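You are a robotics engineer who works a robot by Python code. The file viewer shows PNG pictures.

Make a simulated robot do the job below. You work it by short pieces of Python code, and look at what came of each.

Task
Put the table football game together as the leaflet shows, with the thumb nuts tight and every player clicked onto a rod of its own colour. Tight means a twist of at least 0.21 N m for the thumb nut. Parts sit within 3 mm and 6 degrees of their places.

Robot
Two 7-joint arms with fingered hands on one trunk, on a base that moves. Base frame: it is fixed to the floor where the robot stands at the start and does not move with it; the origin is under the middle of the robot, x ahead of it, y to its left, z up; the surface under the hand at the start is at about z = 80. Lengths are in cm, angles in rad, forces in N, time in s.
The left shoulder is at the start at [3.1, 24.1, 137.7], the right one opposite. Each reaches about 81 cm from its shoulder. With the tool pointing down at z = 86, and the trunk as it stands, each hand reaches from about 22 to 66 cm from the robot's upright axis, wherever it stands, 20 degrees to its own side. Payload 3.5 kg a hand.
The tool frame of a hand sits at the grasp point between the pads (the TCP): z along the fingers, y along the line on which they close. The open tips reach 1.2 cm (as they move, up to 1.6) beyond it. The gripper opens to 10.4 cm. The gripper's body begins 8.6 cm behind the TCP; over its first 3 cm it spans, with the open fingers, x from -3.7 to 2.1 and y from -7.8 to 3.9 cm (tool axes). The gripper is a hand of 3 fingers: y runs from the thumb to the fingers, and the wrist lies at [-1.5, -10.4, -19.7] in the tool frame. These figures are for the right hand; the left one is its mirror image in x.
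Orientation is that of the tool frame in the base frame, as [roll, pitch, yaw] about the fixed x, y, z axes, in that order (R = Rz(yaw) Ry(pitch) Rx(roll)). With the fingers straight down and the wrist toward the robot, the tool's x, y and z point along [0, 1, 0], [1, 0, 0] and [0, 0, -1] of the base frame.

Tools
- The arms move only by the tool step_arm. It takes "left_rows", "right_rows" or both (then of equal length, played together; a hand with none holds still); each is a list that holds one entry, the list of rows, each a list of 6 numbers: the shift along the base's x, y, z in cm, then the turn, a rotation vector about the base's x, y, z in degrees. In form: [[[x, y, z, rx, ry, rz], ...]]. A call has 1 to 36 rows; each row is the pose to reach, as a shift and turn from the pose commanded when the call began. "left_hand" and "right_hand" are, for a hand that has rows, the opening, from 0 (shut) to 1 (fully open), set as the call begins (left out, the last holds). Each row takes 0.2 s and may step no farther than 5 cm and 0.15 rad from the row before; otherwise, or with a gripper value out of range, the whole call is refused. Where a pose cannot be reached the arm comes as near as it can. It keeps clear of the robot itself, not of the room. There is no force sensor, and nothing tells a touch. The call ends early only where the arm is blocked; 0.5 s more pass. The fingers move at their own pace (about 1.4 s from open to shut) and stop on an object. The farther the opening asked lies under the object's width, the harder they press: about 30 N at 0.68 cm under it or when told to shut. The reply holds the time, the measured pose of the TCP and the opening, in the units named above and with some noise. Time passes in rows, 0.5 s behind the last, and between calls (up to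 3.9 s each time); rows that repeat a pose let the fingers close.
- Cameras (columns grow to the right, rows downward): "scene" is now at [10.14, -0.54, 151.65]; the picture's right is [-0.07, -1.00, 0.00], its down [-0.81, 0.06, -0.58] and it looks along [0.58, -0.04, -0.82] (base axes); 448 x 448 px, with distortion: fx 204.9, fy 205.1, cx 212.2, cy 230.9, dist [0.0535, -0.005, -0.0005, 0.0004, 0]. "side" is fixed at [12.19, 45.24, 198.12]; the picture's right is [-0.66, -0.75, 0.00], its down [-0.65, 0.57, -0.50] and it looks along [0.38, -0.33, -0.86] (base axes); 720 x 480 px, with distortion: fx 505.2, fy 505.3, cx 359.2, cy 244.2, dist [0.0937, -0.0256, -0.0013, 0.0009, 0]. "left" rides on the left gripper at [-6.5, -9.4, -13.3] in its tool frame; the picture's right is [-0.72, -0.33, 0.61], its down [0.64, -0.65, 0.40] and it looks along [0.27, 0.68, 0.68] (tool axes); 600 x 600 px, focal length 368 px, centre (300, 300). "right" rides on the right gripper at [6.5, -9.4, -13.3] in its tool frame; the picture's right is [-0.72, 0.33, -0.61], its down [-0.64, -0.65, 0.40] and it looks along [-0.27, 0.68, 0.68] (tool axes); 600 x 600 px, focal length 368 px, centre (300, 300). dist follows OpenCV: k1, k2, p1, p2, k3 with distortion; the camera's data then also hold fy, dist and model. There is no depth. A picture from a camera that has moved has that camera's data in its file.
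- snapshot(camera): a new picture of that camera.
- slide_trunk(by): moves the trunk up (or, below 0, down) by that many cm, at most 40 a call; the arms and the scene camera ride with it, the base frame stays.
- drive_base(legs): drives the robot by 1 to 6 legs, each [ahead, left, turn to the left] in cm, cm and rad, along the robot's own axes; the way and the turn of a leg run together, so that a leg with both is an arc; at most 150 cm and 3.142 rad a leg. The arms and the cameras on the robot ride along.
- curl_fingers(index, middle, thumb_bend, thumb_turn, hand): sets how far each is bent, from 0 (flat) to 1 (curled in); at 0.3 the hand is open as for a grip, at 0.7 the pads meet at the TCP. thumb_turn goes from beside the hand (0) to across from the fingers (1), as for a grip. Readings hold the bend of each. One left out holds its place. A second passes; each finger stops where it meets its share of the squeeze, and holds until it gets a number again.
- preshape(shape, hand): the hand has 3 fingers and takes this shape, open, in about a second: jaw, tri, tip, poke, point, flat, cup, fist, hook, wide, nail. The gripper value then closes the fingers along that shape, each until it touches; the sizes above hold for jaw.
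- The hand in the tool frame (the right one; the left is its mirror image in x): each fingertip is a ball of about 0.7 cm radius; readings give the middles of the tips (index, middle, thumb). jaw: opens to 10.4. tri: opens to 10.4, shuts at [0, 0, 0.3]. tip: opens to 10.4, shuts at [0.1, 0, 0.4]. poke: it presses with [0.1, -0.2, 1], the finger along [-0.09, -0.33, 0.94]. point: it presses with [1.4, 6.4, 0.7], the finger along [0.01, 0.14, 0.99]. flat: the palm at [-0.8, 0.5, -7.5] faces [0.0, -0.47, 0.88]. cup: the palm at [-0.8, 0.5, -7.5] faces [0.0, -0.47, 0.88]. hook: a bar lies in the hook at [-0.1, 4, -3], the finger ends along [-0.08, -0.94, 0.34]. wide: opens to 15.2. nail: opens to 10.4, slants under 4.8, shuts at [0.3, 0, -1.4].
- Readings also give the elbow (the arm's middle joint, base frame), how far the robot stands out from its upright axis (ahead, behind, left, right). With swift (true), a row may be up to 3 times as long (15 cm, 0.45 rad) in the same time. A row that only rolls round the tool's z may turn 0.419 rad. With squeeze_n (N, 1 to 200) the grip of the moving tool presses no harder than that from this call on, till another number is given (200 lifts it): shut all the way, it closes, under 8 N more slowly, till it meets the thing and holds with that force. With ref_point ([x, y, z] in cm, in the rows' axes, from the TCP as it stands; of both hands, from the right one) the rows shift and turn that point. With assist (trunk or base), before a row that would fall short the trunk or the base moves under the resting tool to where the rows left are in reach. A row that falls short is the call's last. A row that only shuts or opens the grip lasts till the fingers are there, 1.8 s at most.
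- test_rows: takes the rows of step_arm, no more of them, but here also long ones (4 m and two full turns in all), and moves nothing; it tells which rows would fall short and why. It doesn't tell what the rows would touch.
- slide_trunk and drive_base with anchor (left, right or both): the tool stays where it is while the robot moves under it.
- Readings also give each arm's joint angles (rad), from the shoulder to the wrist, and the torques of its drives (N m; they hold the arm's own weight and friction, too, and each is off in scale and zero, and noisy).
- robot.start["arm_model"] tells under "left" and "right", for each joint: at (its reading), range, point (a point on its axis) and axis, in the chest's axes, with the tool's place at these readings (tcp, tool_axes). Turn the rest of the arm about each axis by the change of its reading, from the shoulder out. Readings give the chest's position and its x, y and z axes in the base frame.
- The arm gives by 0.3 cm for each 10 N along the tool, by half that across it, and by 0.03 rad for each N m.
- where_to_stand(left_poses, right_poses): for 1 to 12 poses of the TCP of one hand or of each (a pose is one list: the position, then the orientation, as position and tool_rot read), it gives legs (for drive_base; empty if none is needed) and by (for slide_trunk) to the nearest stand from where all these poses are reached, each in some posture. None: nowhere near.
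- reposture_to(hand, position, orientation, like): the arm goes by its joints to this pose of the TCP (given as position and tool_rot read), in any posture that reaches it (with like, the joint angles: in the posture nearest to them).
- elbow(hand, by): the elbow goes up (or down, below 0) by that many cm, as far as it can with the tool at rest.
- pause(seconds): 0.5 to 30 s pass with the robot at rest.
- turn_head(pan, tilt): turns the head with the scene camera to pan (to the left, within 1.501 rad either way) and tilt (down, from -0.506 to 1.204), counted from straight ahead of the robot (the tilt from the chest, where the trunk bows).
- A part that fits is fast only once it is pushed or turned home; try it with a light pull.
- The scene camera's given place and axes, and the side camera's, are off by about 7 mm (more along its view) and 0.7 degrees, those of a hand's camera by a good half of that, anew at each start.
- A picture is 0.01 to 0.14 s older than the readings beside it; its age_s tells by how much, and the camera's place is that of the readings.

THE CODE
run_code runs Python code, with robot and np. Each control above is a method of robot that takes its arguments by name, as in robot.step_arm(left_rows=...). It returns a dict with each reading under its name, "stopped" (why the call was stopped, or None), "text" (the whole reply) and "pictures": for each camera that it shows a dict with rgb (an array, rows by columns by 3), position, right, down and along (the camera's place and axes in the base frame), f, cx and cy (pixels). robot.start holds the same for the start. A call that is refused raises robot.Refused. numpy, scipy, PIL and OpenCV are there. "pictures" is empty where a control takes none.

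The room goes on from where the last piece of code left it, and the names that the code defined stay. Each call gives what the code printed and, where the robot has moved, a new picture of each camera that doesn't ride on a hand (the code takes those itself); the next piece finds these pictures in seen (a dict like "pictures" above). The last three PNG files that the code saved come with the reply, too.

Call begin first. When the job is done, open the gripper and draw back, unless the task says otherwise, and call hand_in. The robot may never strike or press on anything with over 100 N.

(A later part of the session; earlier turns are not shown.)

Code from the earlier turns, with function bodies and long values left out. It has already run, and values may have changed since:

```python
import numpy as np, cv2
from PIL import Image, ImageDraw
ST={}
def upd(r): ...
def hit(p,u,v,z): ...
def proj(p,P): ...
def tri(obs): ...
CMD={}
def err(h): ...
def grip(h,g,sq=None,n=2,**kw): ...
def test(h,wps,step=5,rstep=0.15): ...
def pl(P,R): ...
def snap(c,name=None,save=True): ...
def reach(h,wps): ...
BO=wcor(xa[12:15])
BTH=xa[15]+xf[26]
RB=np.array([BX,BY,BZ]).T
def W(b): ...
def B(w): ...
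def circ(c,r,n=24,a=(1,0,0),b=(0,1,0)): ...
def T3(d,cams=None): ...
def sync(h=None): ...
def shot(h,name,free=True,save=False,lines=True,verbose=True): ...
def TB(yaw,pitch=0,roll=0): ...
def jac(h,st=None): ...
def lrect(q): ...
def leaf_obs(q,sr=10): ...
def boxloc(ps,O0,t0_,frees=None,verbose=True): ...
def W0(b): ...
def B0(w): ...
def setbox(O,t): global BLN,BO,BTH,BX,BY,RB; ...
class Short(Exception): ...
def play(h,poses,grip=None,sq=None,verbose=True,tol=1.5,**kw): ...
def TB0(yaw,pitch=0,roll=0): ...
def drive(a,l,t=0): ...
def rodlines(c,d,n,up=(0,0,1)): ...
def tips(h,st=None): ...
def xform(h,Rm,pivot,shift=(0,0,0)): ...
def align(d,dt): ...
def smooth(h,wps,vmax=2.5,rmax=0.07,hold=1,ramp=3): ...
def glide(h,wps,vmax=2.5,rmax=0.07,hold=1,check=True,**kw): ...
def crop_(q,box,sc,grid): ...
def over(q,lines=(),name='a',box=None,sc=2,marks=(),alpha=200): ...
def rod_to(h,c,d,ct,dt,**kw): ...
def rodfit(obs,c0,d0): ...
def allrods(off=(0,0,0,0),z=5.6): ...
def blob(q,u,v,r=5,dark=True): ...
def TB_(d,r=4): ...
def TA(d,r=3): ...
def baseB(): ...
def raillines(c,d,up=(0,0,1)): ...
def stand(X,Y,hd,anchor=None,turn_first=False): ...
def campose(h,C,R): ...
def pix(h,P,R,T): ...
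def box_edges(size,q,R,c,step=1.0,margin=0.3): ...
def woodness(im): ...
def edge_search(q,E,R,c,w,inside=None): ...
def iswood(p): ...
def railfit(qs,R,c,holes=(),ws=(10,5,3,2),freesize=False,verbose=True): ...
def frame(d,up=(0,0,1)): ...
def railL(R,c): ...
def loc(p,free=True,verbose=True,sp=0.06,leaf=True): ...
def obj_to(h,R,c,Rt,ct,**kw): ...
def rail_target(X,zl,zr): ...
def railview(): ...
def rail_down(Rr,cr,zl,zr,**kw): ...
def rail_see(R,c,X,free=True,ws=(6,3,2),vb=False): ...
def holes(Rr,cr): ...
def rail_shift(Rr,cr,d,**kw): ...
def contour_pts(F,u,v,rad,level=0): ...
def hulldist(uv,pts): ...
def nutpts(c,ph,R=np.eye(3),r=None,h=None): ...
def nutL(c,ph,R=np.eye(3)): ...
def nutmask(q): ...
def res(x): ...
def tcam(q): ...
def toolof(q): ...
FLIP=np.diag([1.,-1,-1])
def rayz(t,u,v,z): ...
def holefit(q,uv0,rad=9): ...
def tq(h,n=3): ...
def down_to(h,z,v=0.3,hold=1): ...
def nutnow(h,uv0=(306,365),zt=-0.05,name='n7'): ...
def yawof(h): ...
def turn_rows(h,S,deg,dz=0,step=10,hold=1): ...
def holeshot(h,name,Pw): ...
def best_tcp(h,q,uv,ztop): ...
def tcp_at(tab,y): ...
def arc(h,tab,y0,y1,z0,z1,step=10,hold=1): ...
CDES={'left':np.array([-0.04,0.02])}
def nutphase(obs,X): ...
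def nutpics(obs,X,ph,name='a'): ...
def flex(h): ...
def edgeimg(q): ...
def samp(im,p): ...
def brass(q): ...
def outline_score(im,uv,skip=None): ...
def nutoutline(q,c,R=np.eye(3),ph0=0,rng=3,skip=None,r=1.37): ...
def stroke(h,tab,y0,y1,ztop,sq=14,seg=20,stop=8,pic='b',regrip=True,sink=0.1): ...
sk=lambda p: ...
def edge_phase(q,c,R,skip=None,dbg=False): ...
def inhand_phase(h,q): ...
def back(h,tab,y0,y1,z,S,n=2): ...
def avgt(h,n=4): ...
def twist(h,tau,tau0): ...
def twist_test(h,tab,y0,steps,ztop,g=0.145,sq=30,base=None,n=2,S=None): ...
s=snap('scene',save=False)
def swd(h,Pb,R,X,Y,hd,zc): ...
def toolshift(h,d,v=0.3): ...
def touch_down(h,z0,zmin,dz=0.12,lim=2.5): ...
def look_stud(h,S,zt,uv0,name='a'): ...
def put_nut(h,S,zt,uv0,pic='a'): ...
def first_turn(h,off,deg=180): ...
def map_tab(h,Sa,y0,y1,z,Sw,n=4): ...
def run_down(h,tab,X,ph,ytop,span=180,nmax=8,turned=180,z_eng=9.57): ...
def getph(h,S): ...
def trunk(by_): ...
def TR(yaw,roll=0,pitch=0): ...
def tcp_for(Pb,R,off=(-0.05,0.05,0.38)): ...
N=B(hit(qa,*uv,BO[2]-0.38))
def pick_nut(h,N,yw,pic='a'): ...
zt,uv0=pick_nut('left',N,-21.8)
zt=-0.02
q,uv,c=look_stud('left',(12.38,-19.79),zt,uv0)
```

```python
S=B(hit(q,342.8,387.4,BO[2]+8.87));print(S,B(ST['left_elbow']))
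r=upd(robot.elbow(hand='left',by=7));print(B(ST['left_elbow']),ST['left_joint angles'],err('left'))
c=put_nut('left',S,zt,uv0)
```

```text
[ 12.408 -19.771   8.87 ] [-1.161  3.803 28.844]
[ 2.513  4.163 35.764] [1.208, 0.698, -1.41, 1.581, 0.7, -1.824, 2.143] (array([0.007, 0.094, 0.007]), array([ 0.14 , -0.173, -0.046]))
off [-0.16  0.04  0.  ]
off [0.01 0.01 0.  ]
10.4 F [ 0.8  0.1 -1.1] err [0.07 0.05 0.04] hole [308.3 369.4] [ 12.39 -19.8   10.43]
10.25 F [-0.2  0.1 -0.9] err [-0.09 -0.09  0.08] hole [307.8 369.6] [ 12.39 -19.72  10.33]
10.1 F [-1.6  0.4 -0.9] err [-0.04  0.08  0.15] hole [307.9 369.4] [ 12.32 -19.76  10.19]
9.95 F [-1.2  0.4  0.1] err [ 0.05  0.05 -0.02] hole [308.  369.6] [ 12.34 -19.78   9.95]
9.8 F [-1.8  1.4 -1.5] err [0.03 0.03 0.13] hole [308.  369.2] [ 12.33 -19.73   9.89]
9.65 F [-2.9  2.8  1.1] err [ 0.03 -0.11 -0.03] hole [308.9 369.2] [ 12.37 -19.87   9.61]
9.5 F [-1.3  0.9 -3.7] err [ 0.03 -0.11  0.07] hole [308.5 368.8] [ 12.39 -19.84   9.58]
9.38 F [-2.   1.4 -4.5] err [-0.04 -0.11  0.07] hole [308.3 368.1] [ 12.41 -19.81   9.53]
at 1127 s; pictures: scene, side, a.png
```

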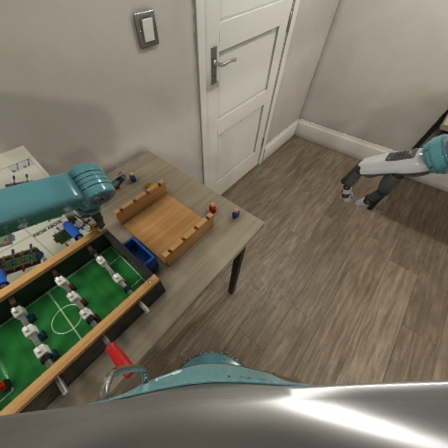

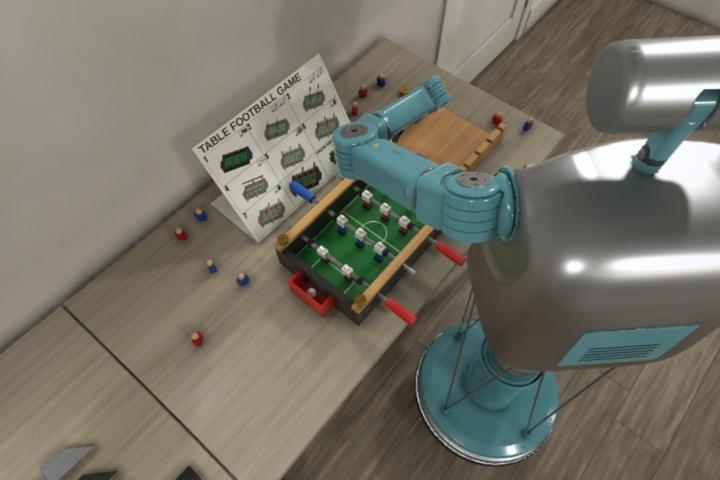

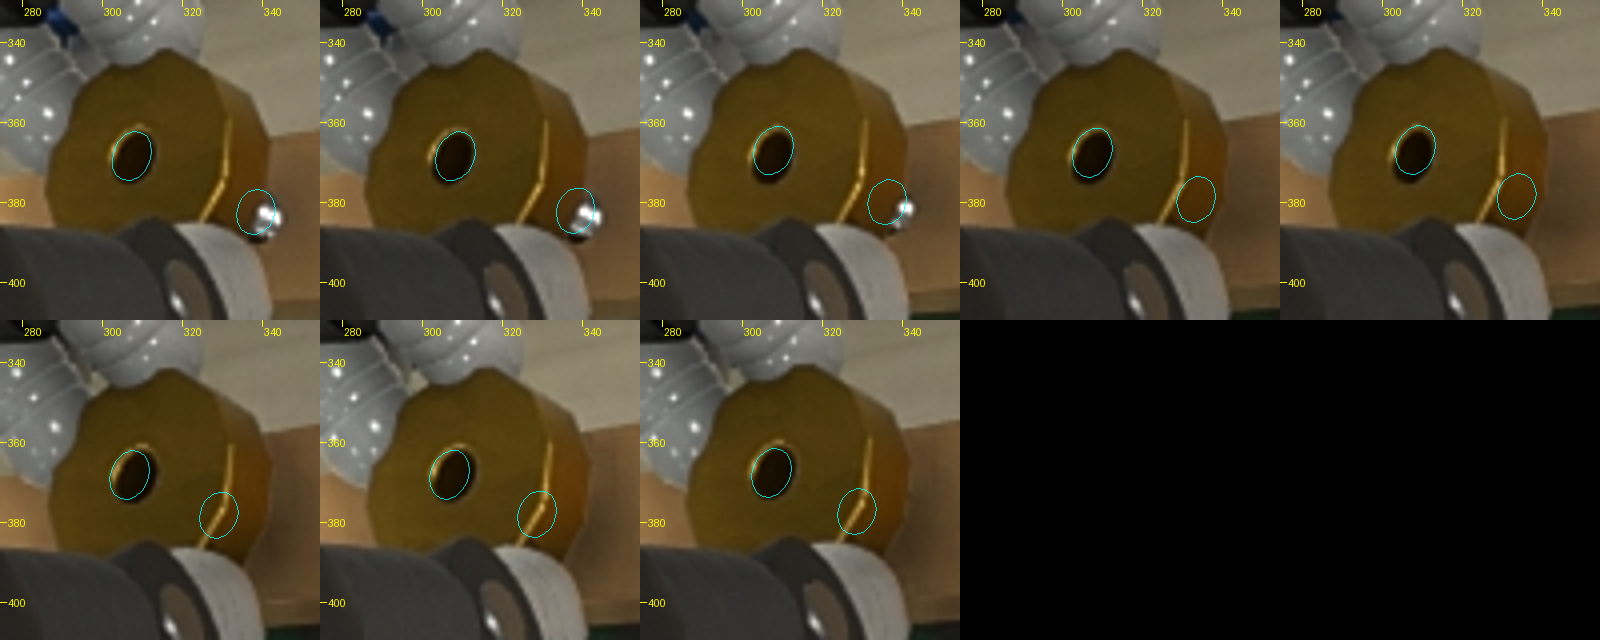

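```python
Sa=first_turn('left',(-0.14,0));print(B(ST['left_elbow']))
```

```text
axis [ 12.37 -19.81   9.36]
-30 err [ 0.06 -0.14  0.09] phase [-0.2  0.3] hole [308.2 367.8]
-90 err [0.21 0.   0.07] phase [-2.8  0.3] hole [307.5 367.9]
-150 err [ 0.02 -0.05  0.04] phase [-0.3  0.3] hole [308.  369.8]
pull 0.2 F [ 0.7 -1.6  2.6] err [ 0.01 -0.02 -0.14]
pull 0.4 F [ 0.1 -0.   6.9] err [ 0.02 -0.03 -0.18]
[ 2.827  1.838 37.834]
at 1138 s; pictures: scene, side
```

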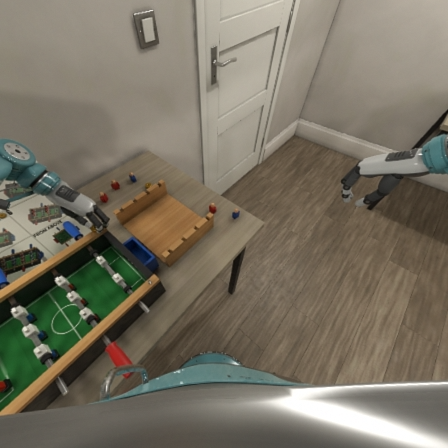

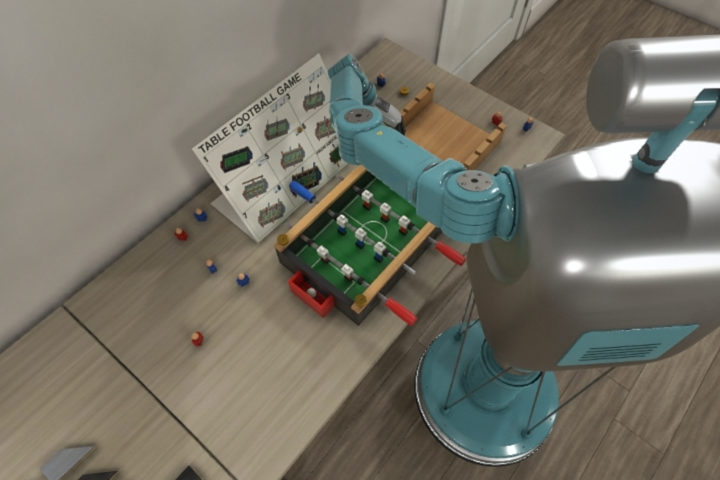

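```python
X,tab,ph=map_tab('left',Sa,-150,20,9.42,W([12.39,-19.8,9.52]))
ph,turned,lag=run_down('left',tab,X,ph,30,nmax=9);print(B(ST['left_elbow']))
```

```text
nut [ 12.38 -19.82   9.48] res 0.1
[(-150, array([ 12.54, -19.98])), (-93, array([ 12.55, -19.79])), (-37, array([ 12.34, -19.77])), (20, array([ 12.31, -19.83]))]
[[25.6, 0.5], [26.4, 0.3], [26.8, 0.4], [25.3, 0.3]]
start -2 | -33: flex -0.06 lag 0 | -93: flex 0.17 lag 2 | -153: flex 0.07 lag 3
phases [[25.81, 0.43], [26.33, 0.39]] -> 26.1
turned 357 z 9.47
start -0 | -33: flex 0.08 lag 2 | -93: flex 0.08 lag -1 | -153: flex 0.08 lag -0
phases [[25.51, 0.43], [25.73, 0.37]] -> 25.6
turned 537 z 9.42
start -0 | -34: flex 0.01 lag 4 | -94: flex 0.01 lag -1 | -154: flex 0.08 lag 1
phases [[26.71, 0.41], [26.82, 0.38]] -> 26.8
turned 716 z 9.37
start -1 | -33: flex -0.21 lag -1 | -93: flex -0.09 lag 2 | -153: flex 0.10 lag 1
phases [[27.67, 0.43], [27.72, 0.35]] -> 27.7
turned 894 z 9.32
start -1 | -32: flex 0.07 lag 3 | -92: flex 0.08 lag -0 | -152: flex 0.08 lag 2
phases [[28.92, 0.45], [29.15, 0.39]] -> 29.0
turned 1072 z 9.27
start -1 | 9: flex 0.02 lag 4 | -10: flex -0.05 lag 4 | -30: flex -0.05 lag 5 | -50: flex -0.04 lag 4 | -70: flex -0.04 lag 2 | -90: flex 0.00 lag 3 | -110: flex -0.02 lag 3 | -130: flex -0.04 lag 6 | -150: flex 0.06 lag 5
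phases [[1.58, 0.46], [1.32, 0.43]] -> 1.5
turned 1248 z 9.22
start 2 | -18: flex -0.03 lag 6 | -38: flex -0.06 lag 7 | -58: flex -0.06 lag 5 | -78: flex -0.06 lag 6 | -98: flex -0.06 lag 6 | -118: flex -0.06 lag 9
phases [[9.08, 0.3], [7.18, 0.32]] -> 8.1
turned 1358 z 9.19
[ 2.037  6.349 34.244]
at 1249 s; pictures: scene, side, b.png
```

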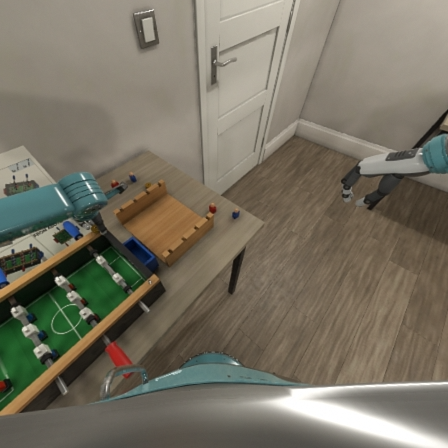

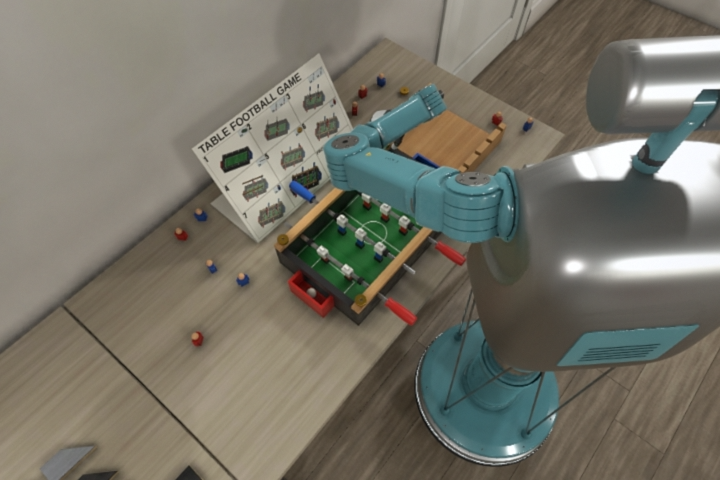

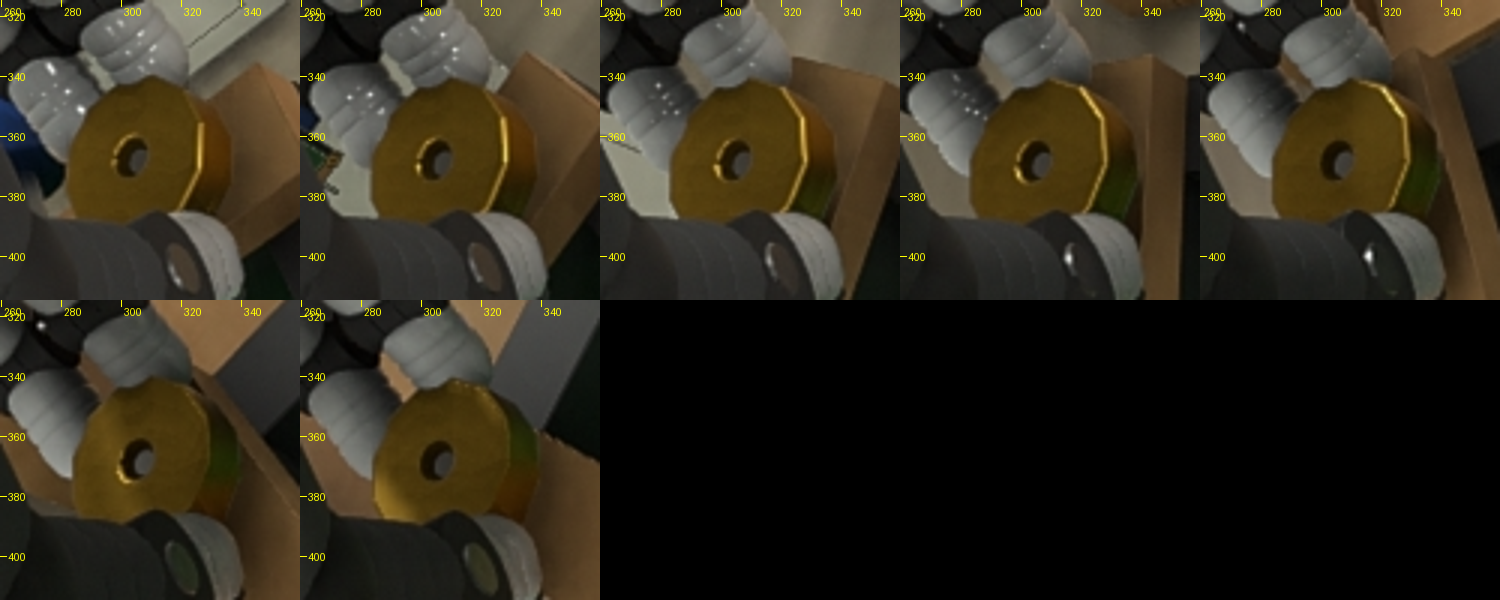

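```python
y0=30-((30-ph)%30)
lag,ye=stroke('left',tab,y0,y0-160,9.17,sq=14,seg=20,stop=9,pic='b');turned+=y0-ye-lag;print(turned)
SBR=W([12.38,-19.81,9.15]);ph,qs=back('left',tab,ye,-15,9.08,SBR,2)
```

```text
start 2 | -11: flex -0.01 lag -0 | -31: flex 0.04 lag 2 | -51: flex 0.03 lag -1 | -71: flex 0.10 lag 1 | -91: flex 0.00 lag -0 | -111: flex 0.00 lag 6 | -131: flex 0.00 lag 9
1489.3433448157646
phases [[29.41, 0.39], [28.83, 0.32]] -> 29.1
at 1264 s; pictures: scene, side, b.png
```

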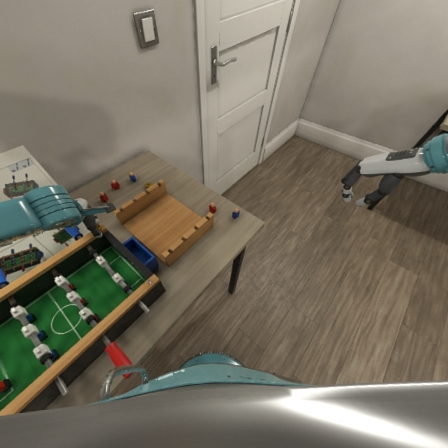

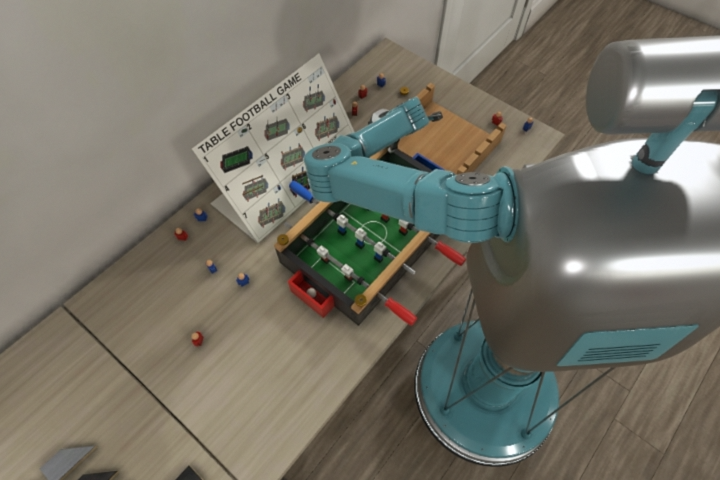

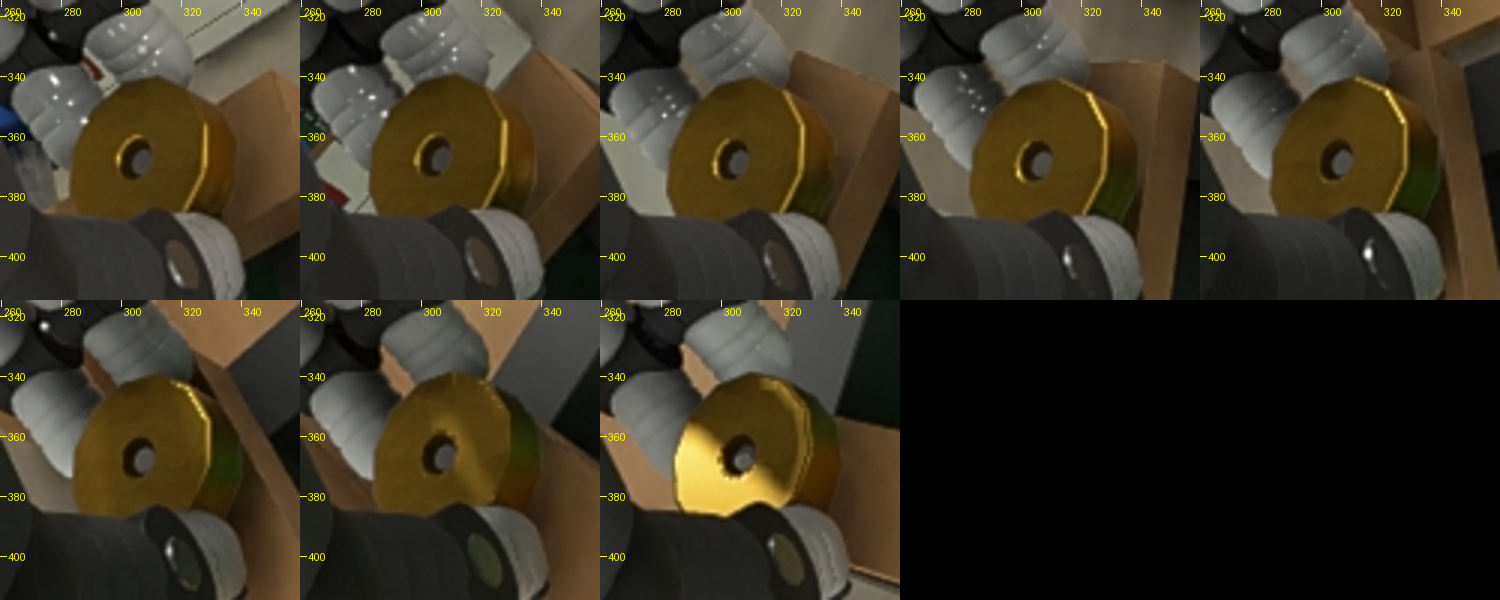

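```python
def tighten(h,tab,S,ph,ytop,n=3):
    for it in range(n):
        y0=ytop-((ytop-ph)%30)
        twist_test(h,tab,y0,[18,27,36],9.15,g=0.11,sq=45,S=S,n=1)
        p=getph(h,S);d=(ph-p+2)%30-2;ph=p;print('== nut turned',round(d,1))
        if d<12: break
    return ph
ph=tighten('left',tab,SBR,ph,-5,3)
```

```text
grip w 1.73 F [ 0.1 -1.  -0. ] Mz -0.04 dt7 0.01 phase 1.8
18 F [-0.  -4.3  0.8] Mz -0.14 dt7 0.05 flex 0.59 lag 15.1
27 F [ 0.5 -3.8  1.9] Mz -0.40 dt7 -0.19 flex 0.69 lag 18.5
36 F [ 4.1 -3.5  0.8] Mz -0.28 dt7 -0.25 flex 0.09 lag 41.3
nut phase [5.76 0.46]
== nut turned 23.4
grip w 2.06 F [ 3.  -0.6  0.8] Mz -0.02 dt7 -0.01 phase 3.4
18 F [ 2.6 -2.2  1.7] Mz -0.26 dt7 -0.15 flex 0.35 lag 13.2
27 F [ 3.4 -1.1  1.1] Mz -0.36 dt7 -0.30 flex 0.35 lag 14.4
36 F [ 5.4 -1.   0.7] Mz -0.40 dt7 -0.40 flex 0.08 lag 10.2
nut phase [11.69  0.51]
== nut turned 24.1
grip w 1.82 F [ 0.4 -0.1  0.5] Mz 0.02 dt7 0.03 phase 2.4
18 F [-0.3 -5.1 -1. ] Mz -0.23 dt7 -0.02 flex 0.23 lag 15.5
27 F [-3.  -1.2  2.9] Mz -0.27 dt7 -0.09 flex 0.37 lag 24.5
36 F [-3.6 -2.7  2.3] Mz -0.28 dt7 -0.03 flex 0.28 lag 30.4
nut phase [10.95  0.46]
== nut turned 0.7
at 1337 s; pictures: scene, side, a.png
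```

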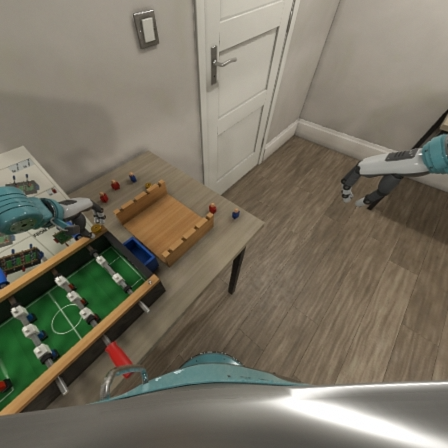

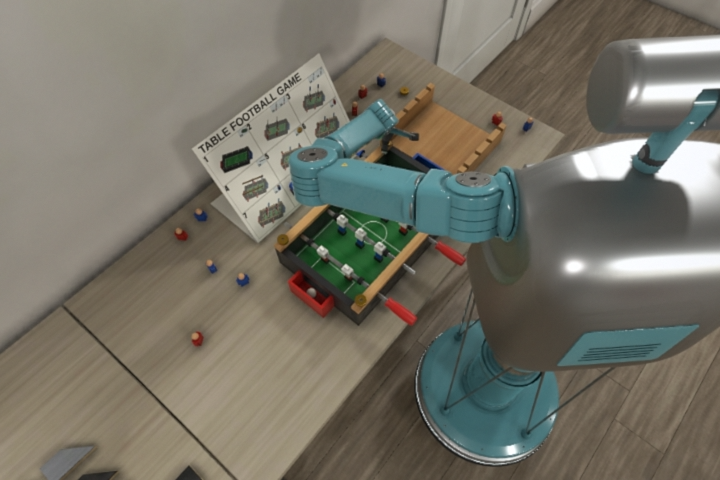

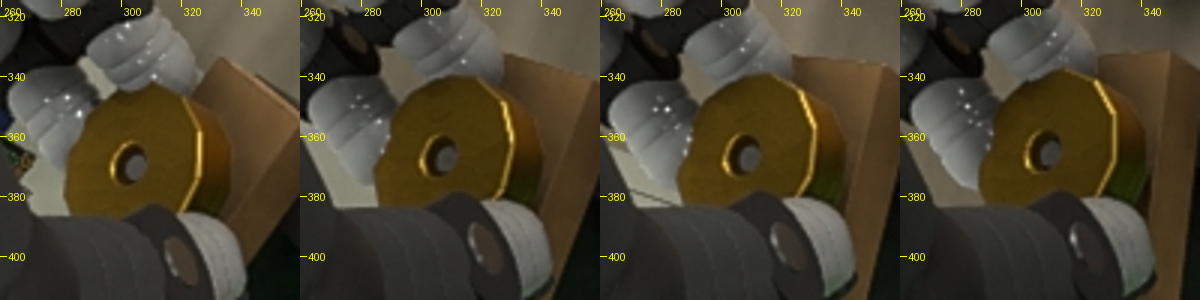

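```python
ph=tighten('left',tab,SBR,ph,-35,1)
down_to('left',20,2.0)
q=shot('left','m6')
```

```text
grip w 1.87 F [2.3 0.2 0.9] Mz 0.08 dt7 0.02 phase -0.9
18 F [ 2.2 -0.4  0.5] Mz -0.30 dt7 -0.29 flex 0.37 lag 16.6
27 F [ 5.2 -2.1 -1.3] Mz -0.41 dt7 -0.46 flex 0.37 lag 19.8
36 F [ 5.3 -0.9  0.1] Mz -0.43 dt7 -0.51 flex 0.23 lag 20.2
nut phase [20.86  0.44]
== nut turned 20.1
loc: n 17 7 med 0.02 0.06 shift [ 0.    0.04 -0.12] [ 1.   0.5 -0.5]
at 1363 s; pictures: scene, side, a.png
```

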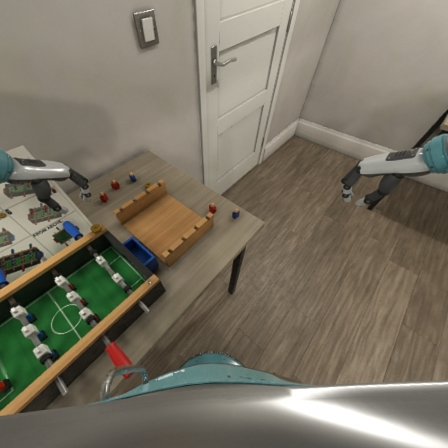

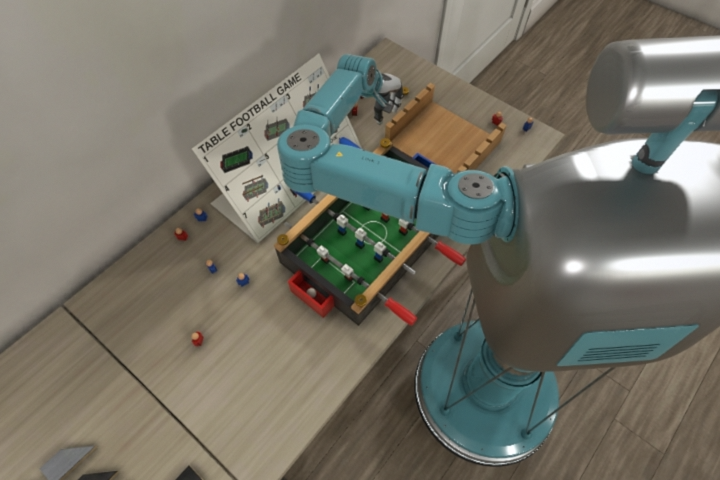

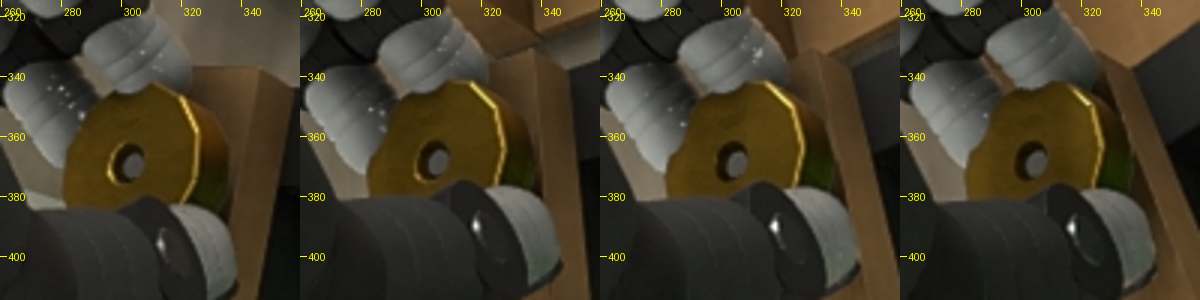

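```python
glide('left',[(W([-4,2,24]),TB(-50))],vmax=3.5,rmax=0.1)
grip('left',0.15,n=2,verbose=False)
s=snap('side',save=False)
for n,uv,z in (('N4',(404.5,91),-0.4),('red',(354.5,108),0),('red',(363,91),0),('blue',(381,80),0),('red',(497,118),0),('blue',(528,124),0)): print(n,B(hit(s,*uv,BO[2]+z)).round(1))
stand(-45.5,-33,42)
r=upd(robot.preshape(shape='tri',hand='right'));grip('right',0.37,sq=10,n=4)
print(ST['right_fingertips'],yawof('right'))
```

```text
left hand would fall short: row 5, 6 (row 5: joint 4 at its end (1 is at the shoulder); short by 3.9 cm and 0.087 rad; the last pose is in reach with the trunk moved by 15.0 cm; with assist the robot looks for a place from which the rows are in reach)
left fingertips at the last pose, as now bent (base frame): [[58.7, -4.2, 105.4], [59.8, -3.0, 105.4], [55.4, 0.0, 105.5]]
Traceback (most recent call last):
  File "code169", line 1, in <module>
    glide('left',[(W([-4,2,24]),TB(-50))],vmax=3.5,rmax=0.1)
    ~~~~~^^^^^^^^^^^^^^^^^^^^^^^^^^^^^^^^^^^^^^^^^^^^^^^^^^^
  File "code55", line 18, in glide
    if 'every row is in reach' not in t: print(t); raise Short('test')
                                                   ^^^^^^^^^^^^^^^^^^^
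Short: test
at 1363 s; pictures: scene, side
```

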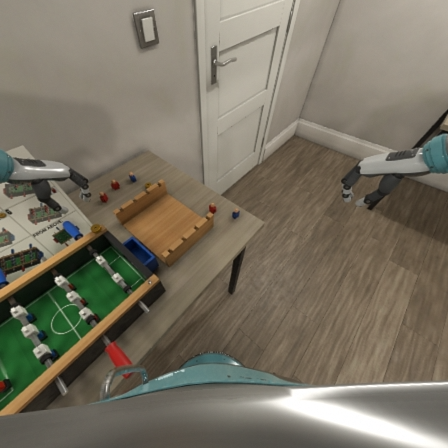

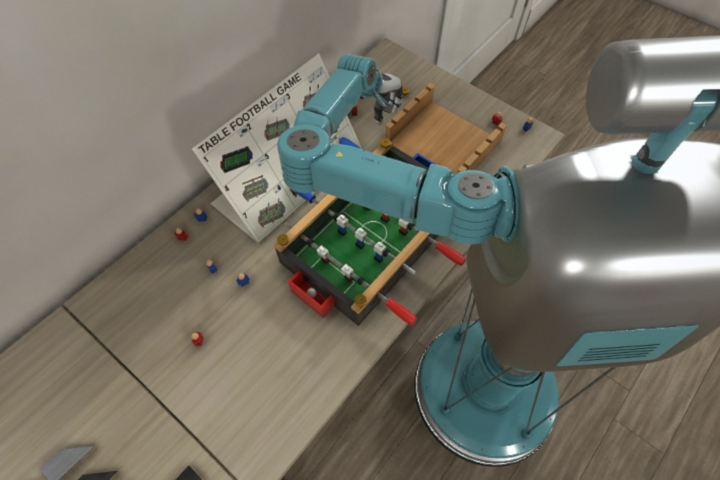

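```python
glide('left',[(W([8,-13,22]),TB(-85))],vmax=3.5,rmax=0.1)
grip('left',0.15,n=2,verbose=False)
s=snap('side',save=False)
for n,uv,z in (('N4',(404.5,91),-0.4),('red',(354.5,108),0),('red',(363,91),0),('blue',(381,80),0),('red',(497,118),0),('blue',(528,124),0)): print(n,B(hit(s,*uv,BO[2]+z)).round(1))
stand(-45.8,-33,42)
r=upd(robot.preshape(shape='tri',hand='right'));grip('right',0.37,sq=10,n=4)
print(ST['right_fingertips'],yawof('right'))
```

```text
left B [  7.91 -13.13  21.95] err [-0.09 -0.13 -0.05] [-0.   0.1 -0.2] w 3.9 q [ 1.49  1.43 -1.55  2.    1.6  -0.82 -0.18] t 1364.1
N4 [ 27.5 -49.4  -0.4]
red [ 34.7 -33.1   0. ]
red [ 37.4 -40.5   0. ]
blue [ 36.1 -48.    0. ]
red [ -1.5 -58.1   0. ]
blue [-10.  -61.9   0. ]
base [-45.8 -33.2  42. ] None 1371.1 [] L [-36.1  20.5  21.9] R [ 13.1 -29.7  21.8]
right B [ 13.09 -29.8   21.83] err [ 0.02 -0.05  0.  ] [ 0.1 -0.  -0.2] w 3.9 q [ 0.56  1.19 -0.35  1.77  1.55 -1.2  -0.48] t 1374.4
[[0.97, 2.59, 0.33], [-0.88, 2.6, 0.41], [-0.03, -2.68, 0.23]] 87.09298711515838
at 1374 s; pictures: scene, side
```

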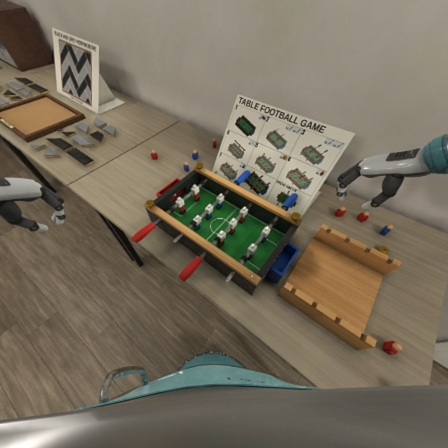

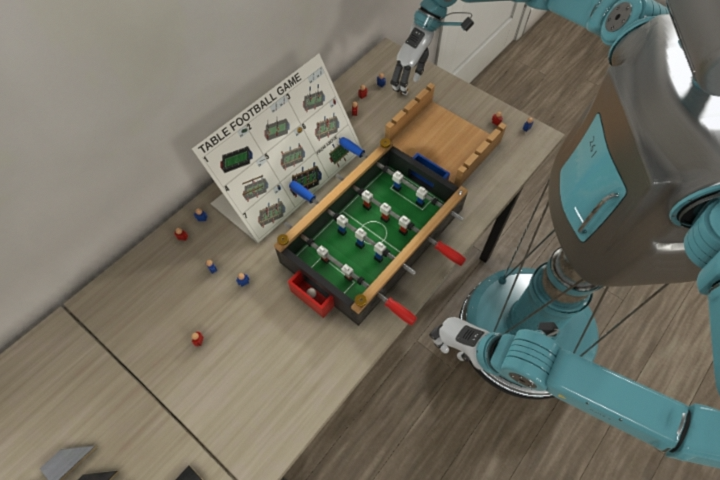

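```python
glide('right',[(W([22,-48,15]),TB(60))],vmax=3,rmax=0.1,hold=2);qa=shot('right','r0')
glide('right',[(W([25,-45,13]),TB(10))],vmax=3,rmax=0.1,hold=2);qb=shot('right','r1')
I=Image.new('RGB',(1800,900));I.paste(over(qa,[],None,sc=1.5),(0,0));I.paste(over(qb,[],None,sc=1.5),(900,0));I.save('a.png')
```

```text
right B [ 22.04 -48.11  15.04] err [ 0.04 -0.11  0.04] [-0.2 -0.3 -0. ] w 3.92 q [-0.    1.68 -0.47  1.47  2.34 -0.53 -0.92] t 1377.0
loc: n 0 56 med - 0.07 shift [ 0.01  0.04 -0.06] [-0.3  0.2  0.4]
right B [ 25.07 -45.    12.88] err [ 0.07  0.   -0.12] [ 0.2 -0.2 -0. ] w 3.92 q [-0.9   2.49 -0.4   1.65  2.7   0.28  0.29] t 1379.7
loc: nothing
at 1380 s; pictures: scene, side, a.png
```

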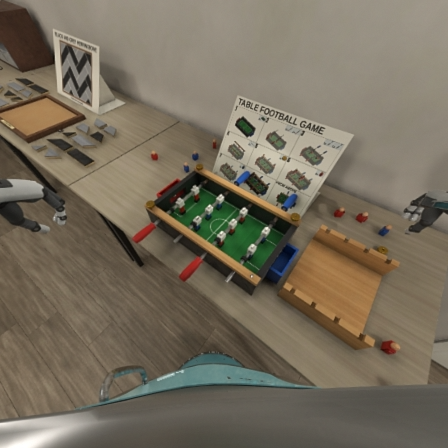

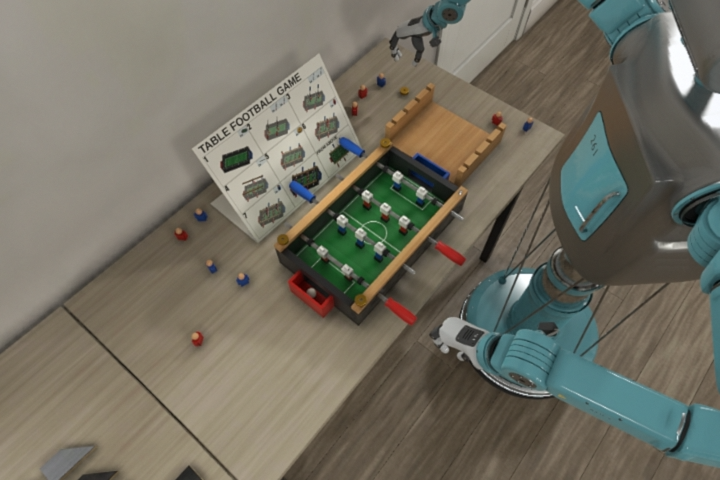

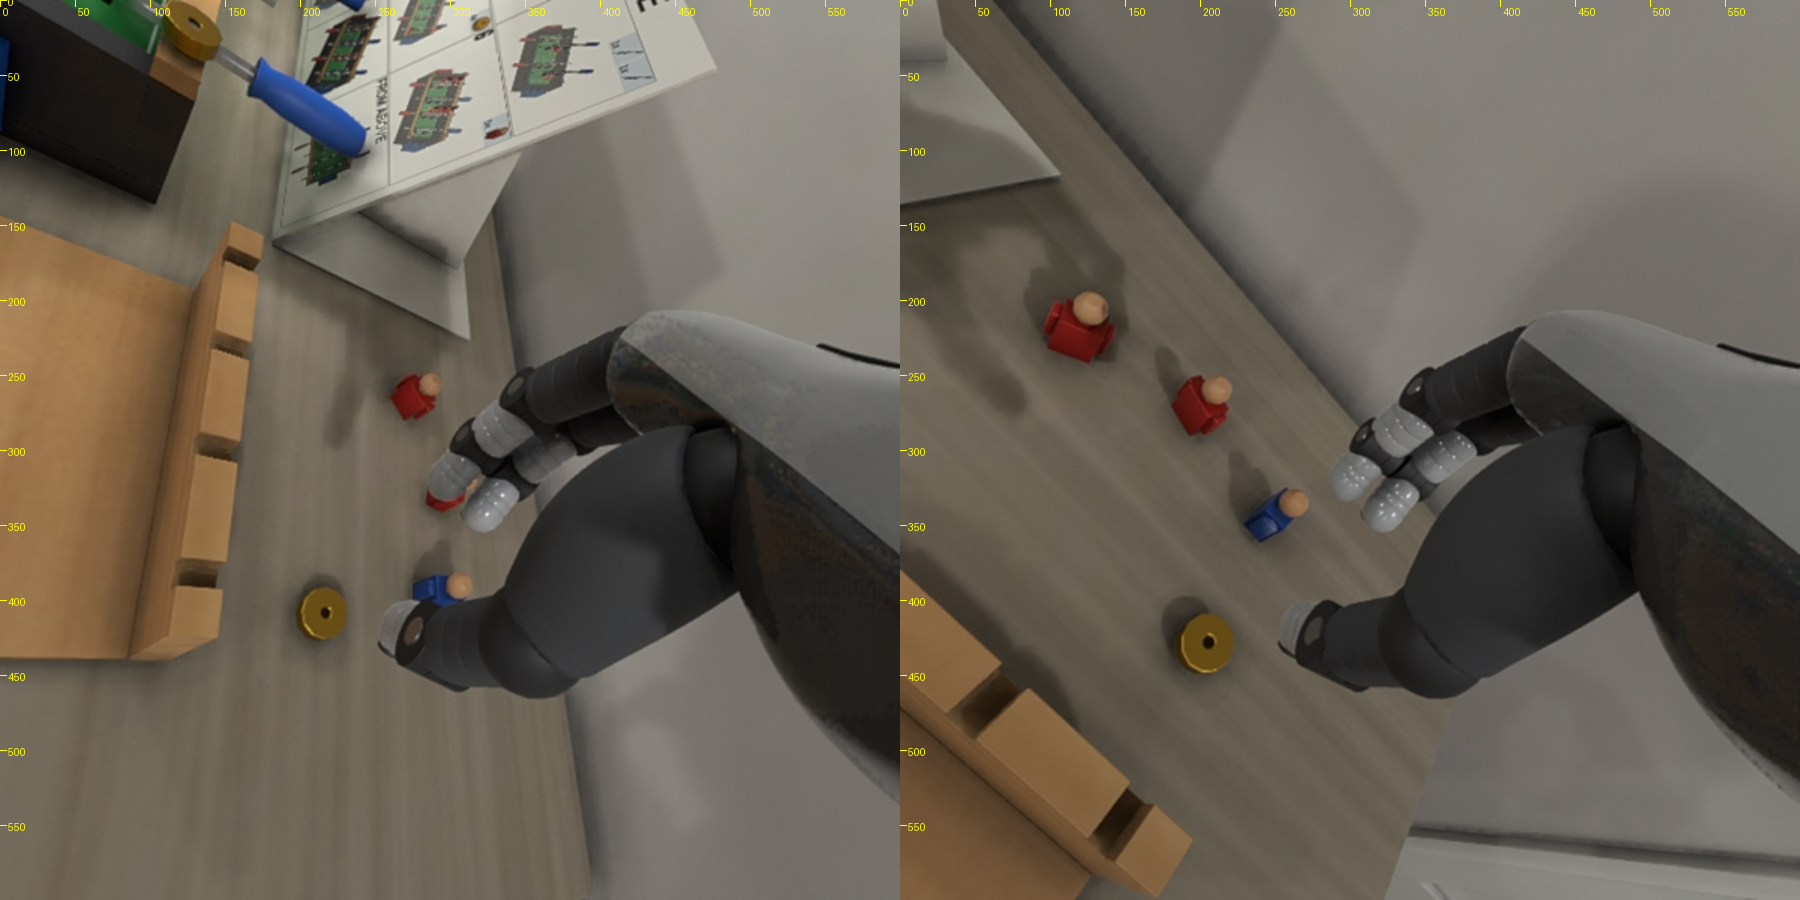

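```python
uva,_=holefit(qa,(217,408),6);uvb,_=holefit(qb,(205.5,428),6)
X,e=tri([(qa,*uva),(qb,*uvb)]);print(B(X),e,B(hit(qa,*uva,BO[2]-0.38)),B(hit(qb,*uvb,BO[2]-0.38)))
N4=B(hit(qb,*uvb,BO[2]-0.38));print(edge_phase(qa,hit(qa,*uva,BO[2]-0.38),RB),edge_phase(qb,W(N4),RB))
cams={'a':qa,'b':qb}
print('heads');T3({'a':(287,256),'b':(127,205)},cams);T3({'a':(306,391),'b':(262,336)},cams);print(B(hit(qb,211,260,BO[2]+2.3)))
print('rail corner');T3({'a':(146,425),'b':(194,560)},cams)
print(B(ST['right_elbow']),ST['right_joint angles'])
```

```text
[ 25.791 -46.753  -0.414] [array([0.1, 0. ]), array([-0.1,  0.1])] [ 25.76 -46.76  -0.38] [ 25.788 -46.747  -0.38 ]
(np.float64(14.398302086257809), np.float64(0.4096317491254185)) (np.float64(14.429713758727551), np.float64(0.42886307891914116))
heads
B [ 32.5  -30.47   1.73] W [ 97.99 -28.93  83.59] res [0.1 0.2]
B [ 33.84 -45.04   1.66] W [101.32 -43.18  83.51] res [0.3 0.3]
[ 34.611 -37.515   2.3  ]
rail corner
B [ 18.46 -49.19   5.11] W [ 86.66 -49.4   86.97] res [1.1 1.1]
[  1.684 -48.217  57.224] [-0.904, 2.494, -0.4, 1.649, 2.7, 0.283, 0.293]
at 1380 s; pictures: none, as the robot has not moved
```

```python
glide('right',[(W([24,-46.7,14]),TB(74.4))],vmax=3,rmax=0.1,hold=1);print(B(ST['right_elbow']))
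r=upd(robot.elbow(hand='right',by=-10));print(B(ST['right_elbow']),ST['right_joint angles'],err('right'))
```

```text
right B [ 23.96 -46.66  13.97] err [-0.04  0.04 -0.03] [ 0.1 -0.1 -0.2] w 3.92 q [-1.11  1.76  0.57  1.18  2.66 -0.74 -1.38] t 1382.8
[ -0.828 -64.637  47.054]
[ -1.258 -64.174  47.254] [-1.107, 1.761, 0.569, 1.183, 2.662, -0.745, -1.375] (array([-0.038,  0.023, -0.026]), array([-0.049, -0.109, -0.324]))
at 1383 s; pictures: scene, side
```

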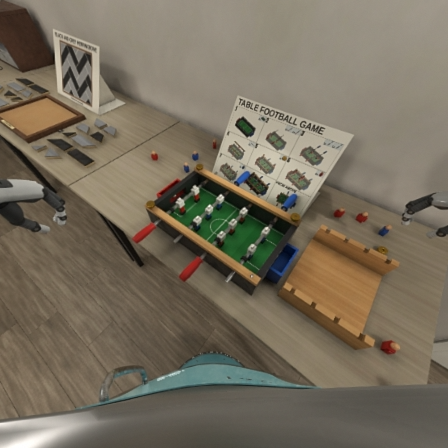

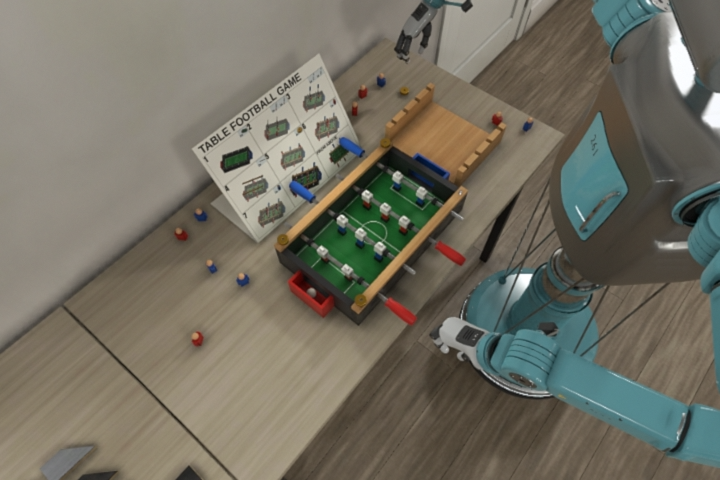

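```python
CDES['right']=np.array([0.0,0.05])
t=test('right',[(W([N4[0],N4[1],8]),TB(74.4)),(W([N4[0],N4[1],-0.6]),TB(74.4))]);print(t[:400])
print(swd('right',[N4[0],N4[1],-.5],TB(74.4),*baseB(),127.9))
```

```text
right hand would fall short: row 1, 2, 3, 4 (row 1: joint 1, 5 at its end (1 is at the shoulder); short by 1.5 cm and 0.0 rad; another posture of the arm reaches the last pose; with assist the robot looks for a place from which the rows are in reach)
right fingertips at the last pose, as now bent (base frame): [[93.0, -43.3, 80.9], [94.8, -43.5, 80.9], [93.2, -48.6, 81.0]]
57.9
at 1383 s; pictures: scene, side
```

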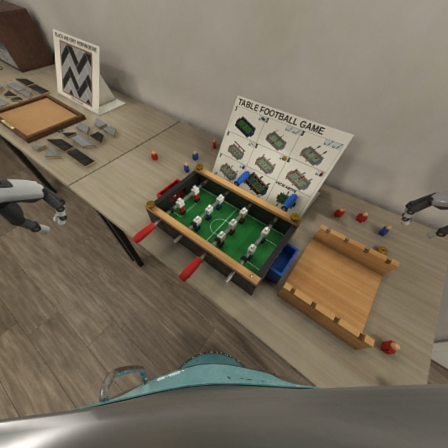

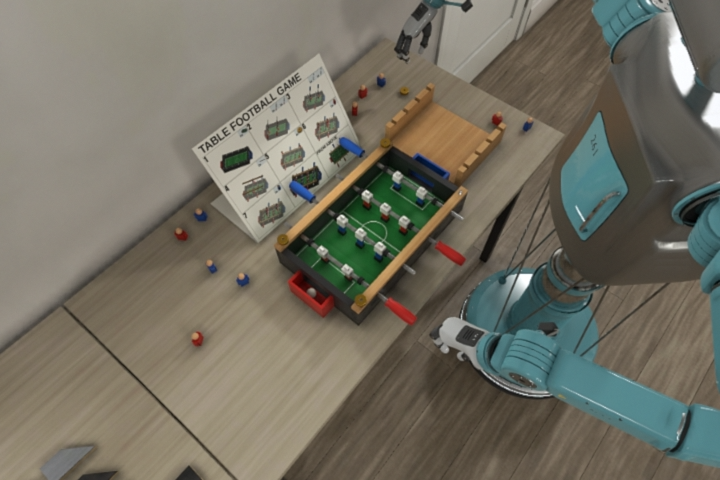

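```python
wp=[(W([20,-47,22]),TB(74.4)),(W([10,-47,24]),TB(74.4))]
print(test('right',wp)[:300])
def repost(h,P,R,like):
    p=pl(P,R);r=upd(robot.reposture_to(hand=h,position=p[:3],orientation=p[3:],like=like));sync(h);CMD[h]=(np.array(P),R)
    print(r['stopped'],ST[h+'_joint angles'],B(ST[h+'_position']).round(1),B(ST[h+'_elbow']).round(0),err(h)[0].round(2))
if reach('right',wp):
    glide('right',wp,vmax=3)
    repost('right',*CMD['right'],[1.2,1.3,-1.5,1.8,1.6,-0.8,-0.3])
```

```text
every row is in reach
right fingertips at the last pose, as now bent (base frame): [[77.4, -45.7, 105.5], [79.2, -45.9, 105.5], [77.6, -51.1, 105.6]]
right B [  9.87 -46.94  23.9 ] err [-0.13  0.06 -0.1 ] [-0.1 -0.2 -0.3] w 3.92 q [-0.76  1.09  1.04  2.    1.67 -1.27 -0.56] t 1386.4
None [1.241, 1.951, -1.395, 1.995, 2.044, -0.798, -0.723] [  9.9 -47.1  23.9] [-12. -75.  50.] [-0.09 -0.07 -0.07]
at 1391 s; pictures: scene, side
```

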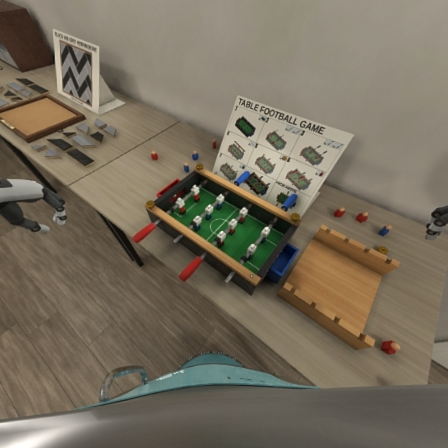

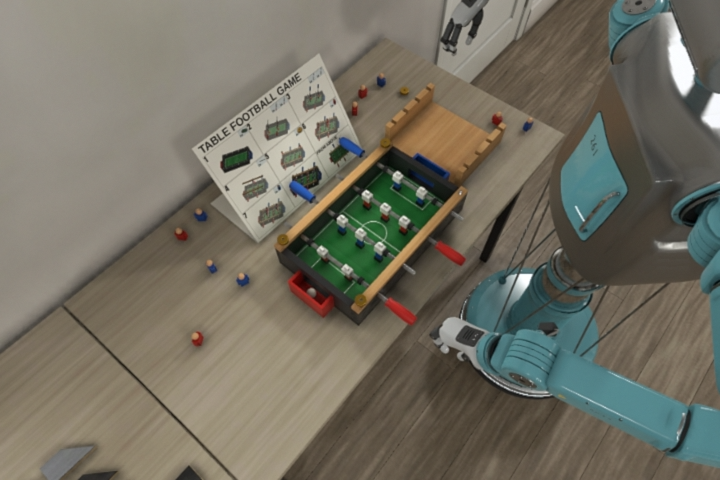

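```python
trunk(-8)
glide('right',[(W([N4[0],N4[1],12]),TB(74.4)),(W([N4[0],N4[1],2.2]),TB(74.4))],vmax=2.2,hold=2)
q=shot('right','r2');tp=tips('right');print(ST['right_fingertips'])
uv,_=holefit(q,proj(q,W(N4))[0]);print(B(hit(q,*uv,BO[2]-0.38)),B(toolof(q)[0]))
over(q,nutL(W(N4),BTH+np.radians(14.4))+[circ(t,0.7,16,q['right'],q['down']) for t in tp],'a',box=(160,220,400,460),sc=4,alpha=120)
```

```text
chest [23.7, -38.95, 120.44] None L [-36.   20.4  14.1] R [ 10.  -47.   16.2]
right B [ 25.69 -46.82   2.01] err [-0.1  -0.07 -0.19] [0.2 0.  0. ] w 3.92 q [ 0.98  1.38 -1.31  1.05  2.4  -0.84 -1.35] t 1396.5
loc: n 0 13 med - 0.14 shift [ 0.03  0.17 -0.04] [ 0.4  0.2 -1.1]
[[0.97, 2.59, 0.33], [-0.88, 2.6, 0.41], [-0.03, -2.68, 0.23]]
[ 25.811 -46.727  -0.38 ] [ 25.766 -46.656   1.939]
at 1397 s; pictures: scene, side, a.png
```

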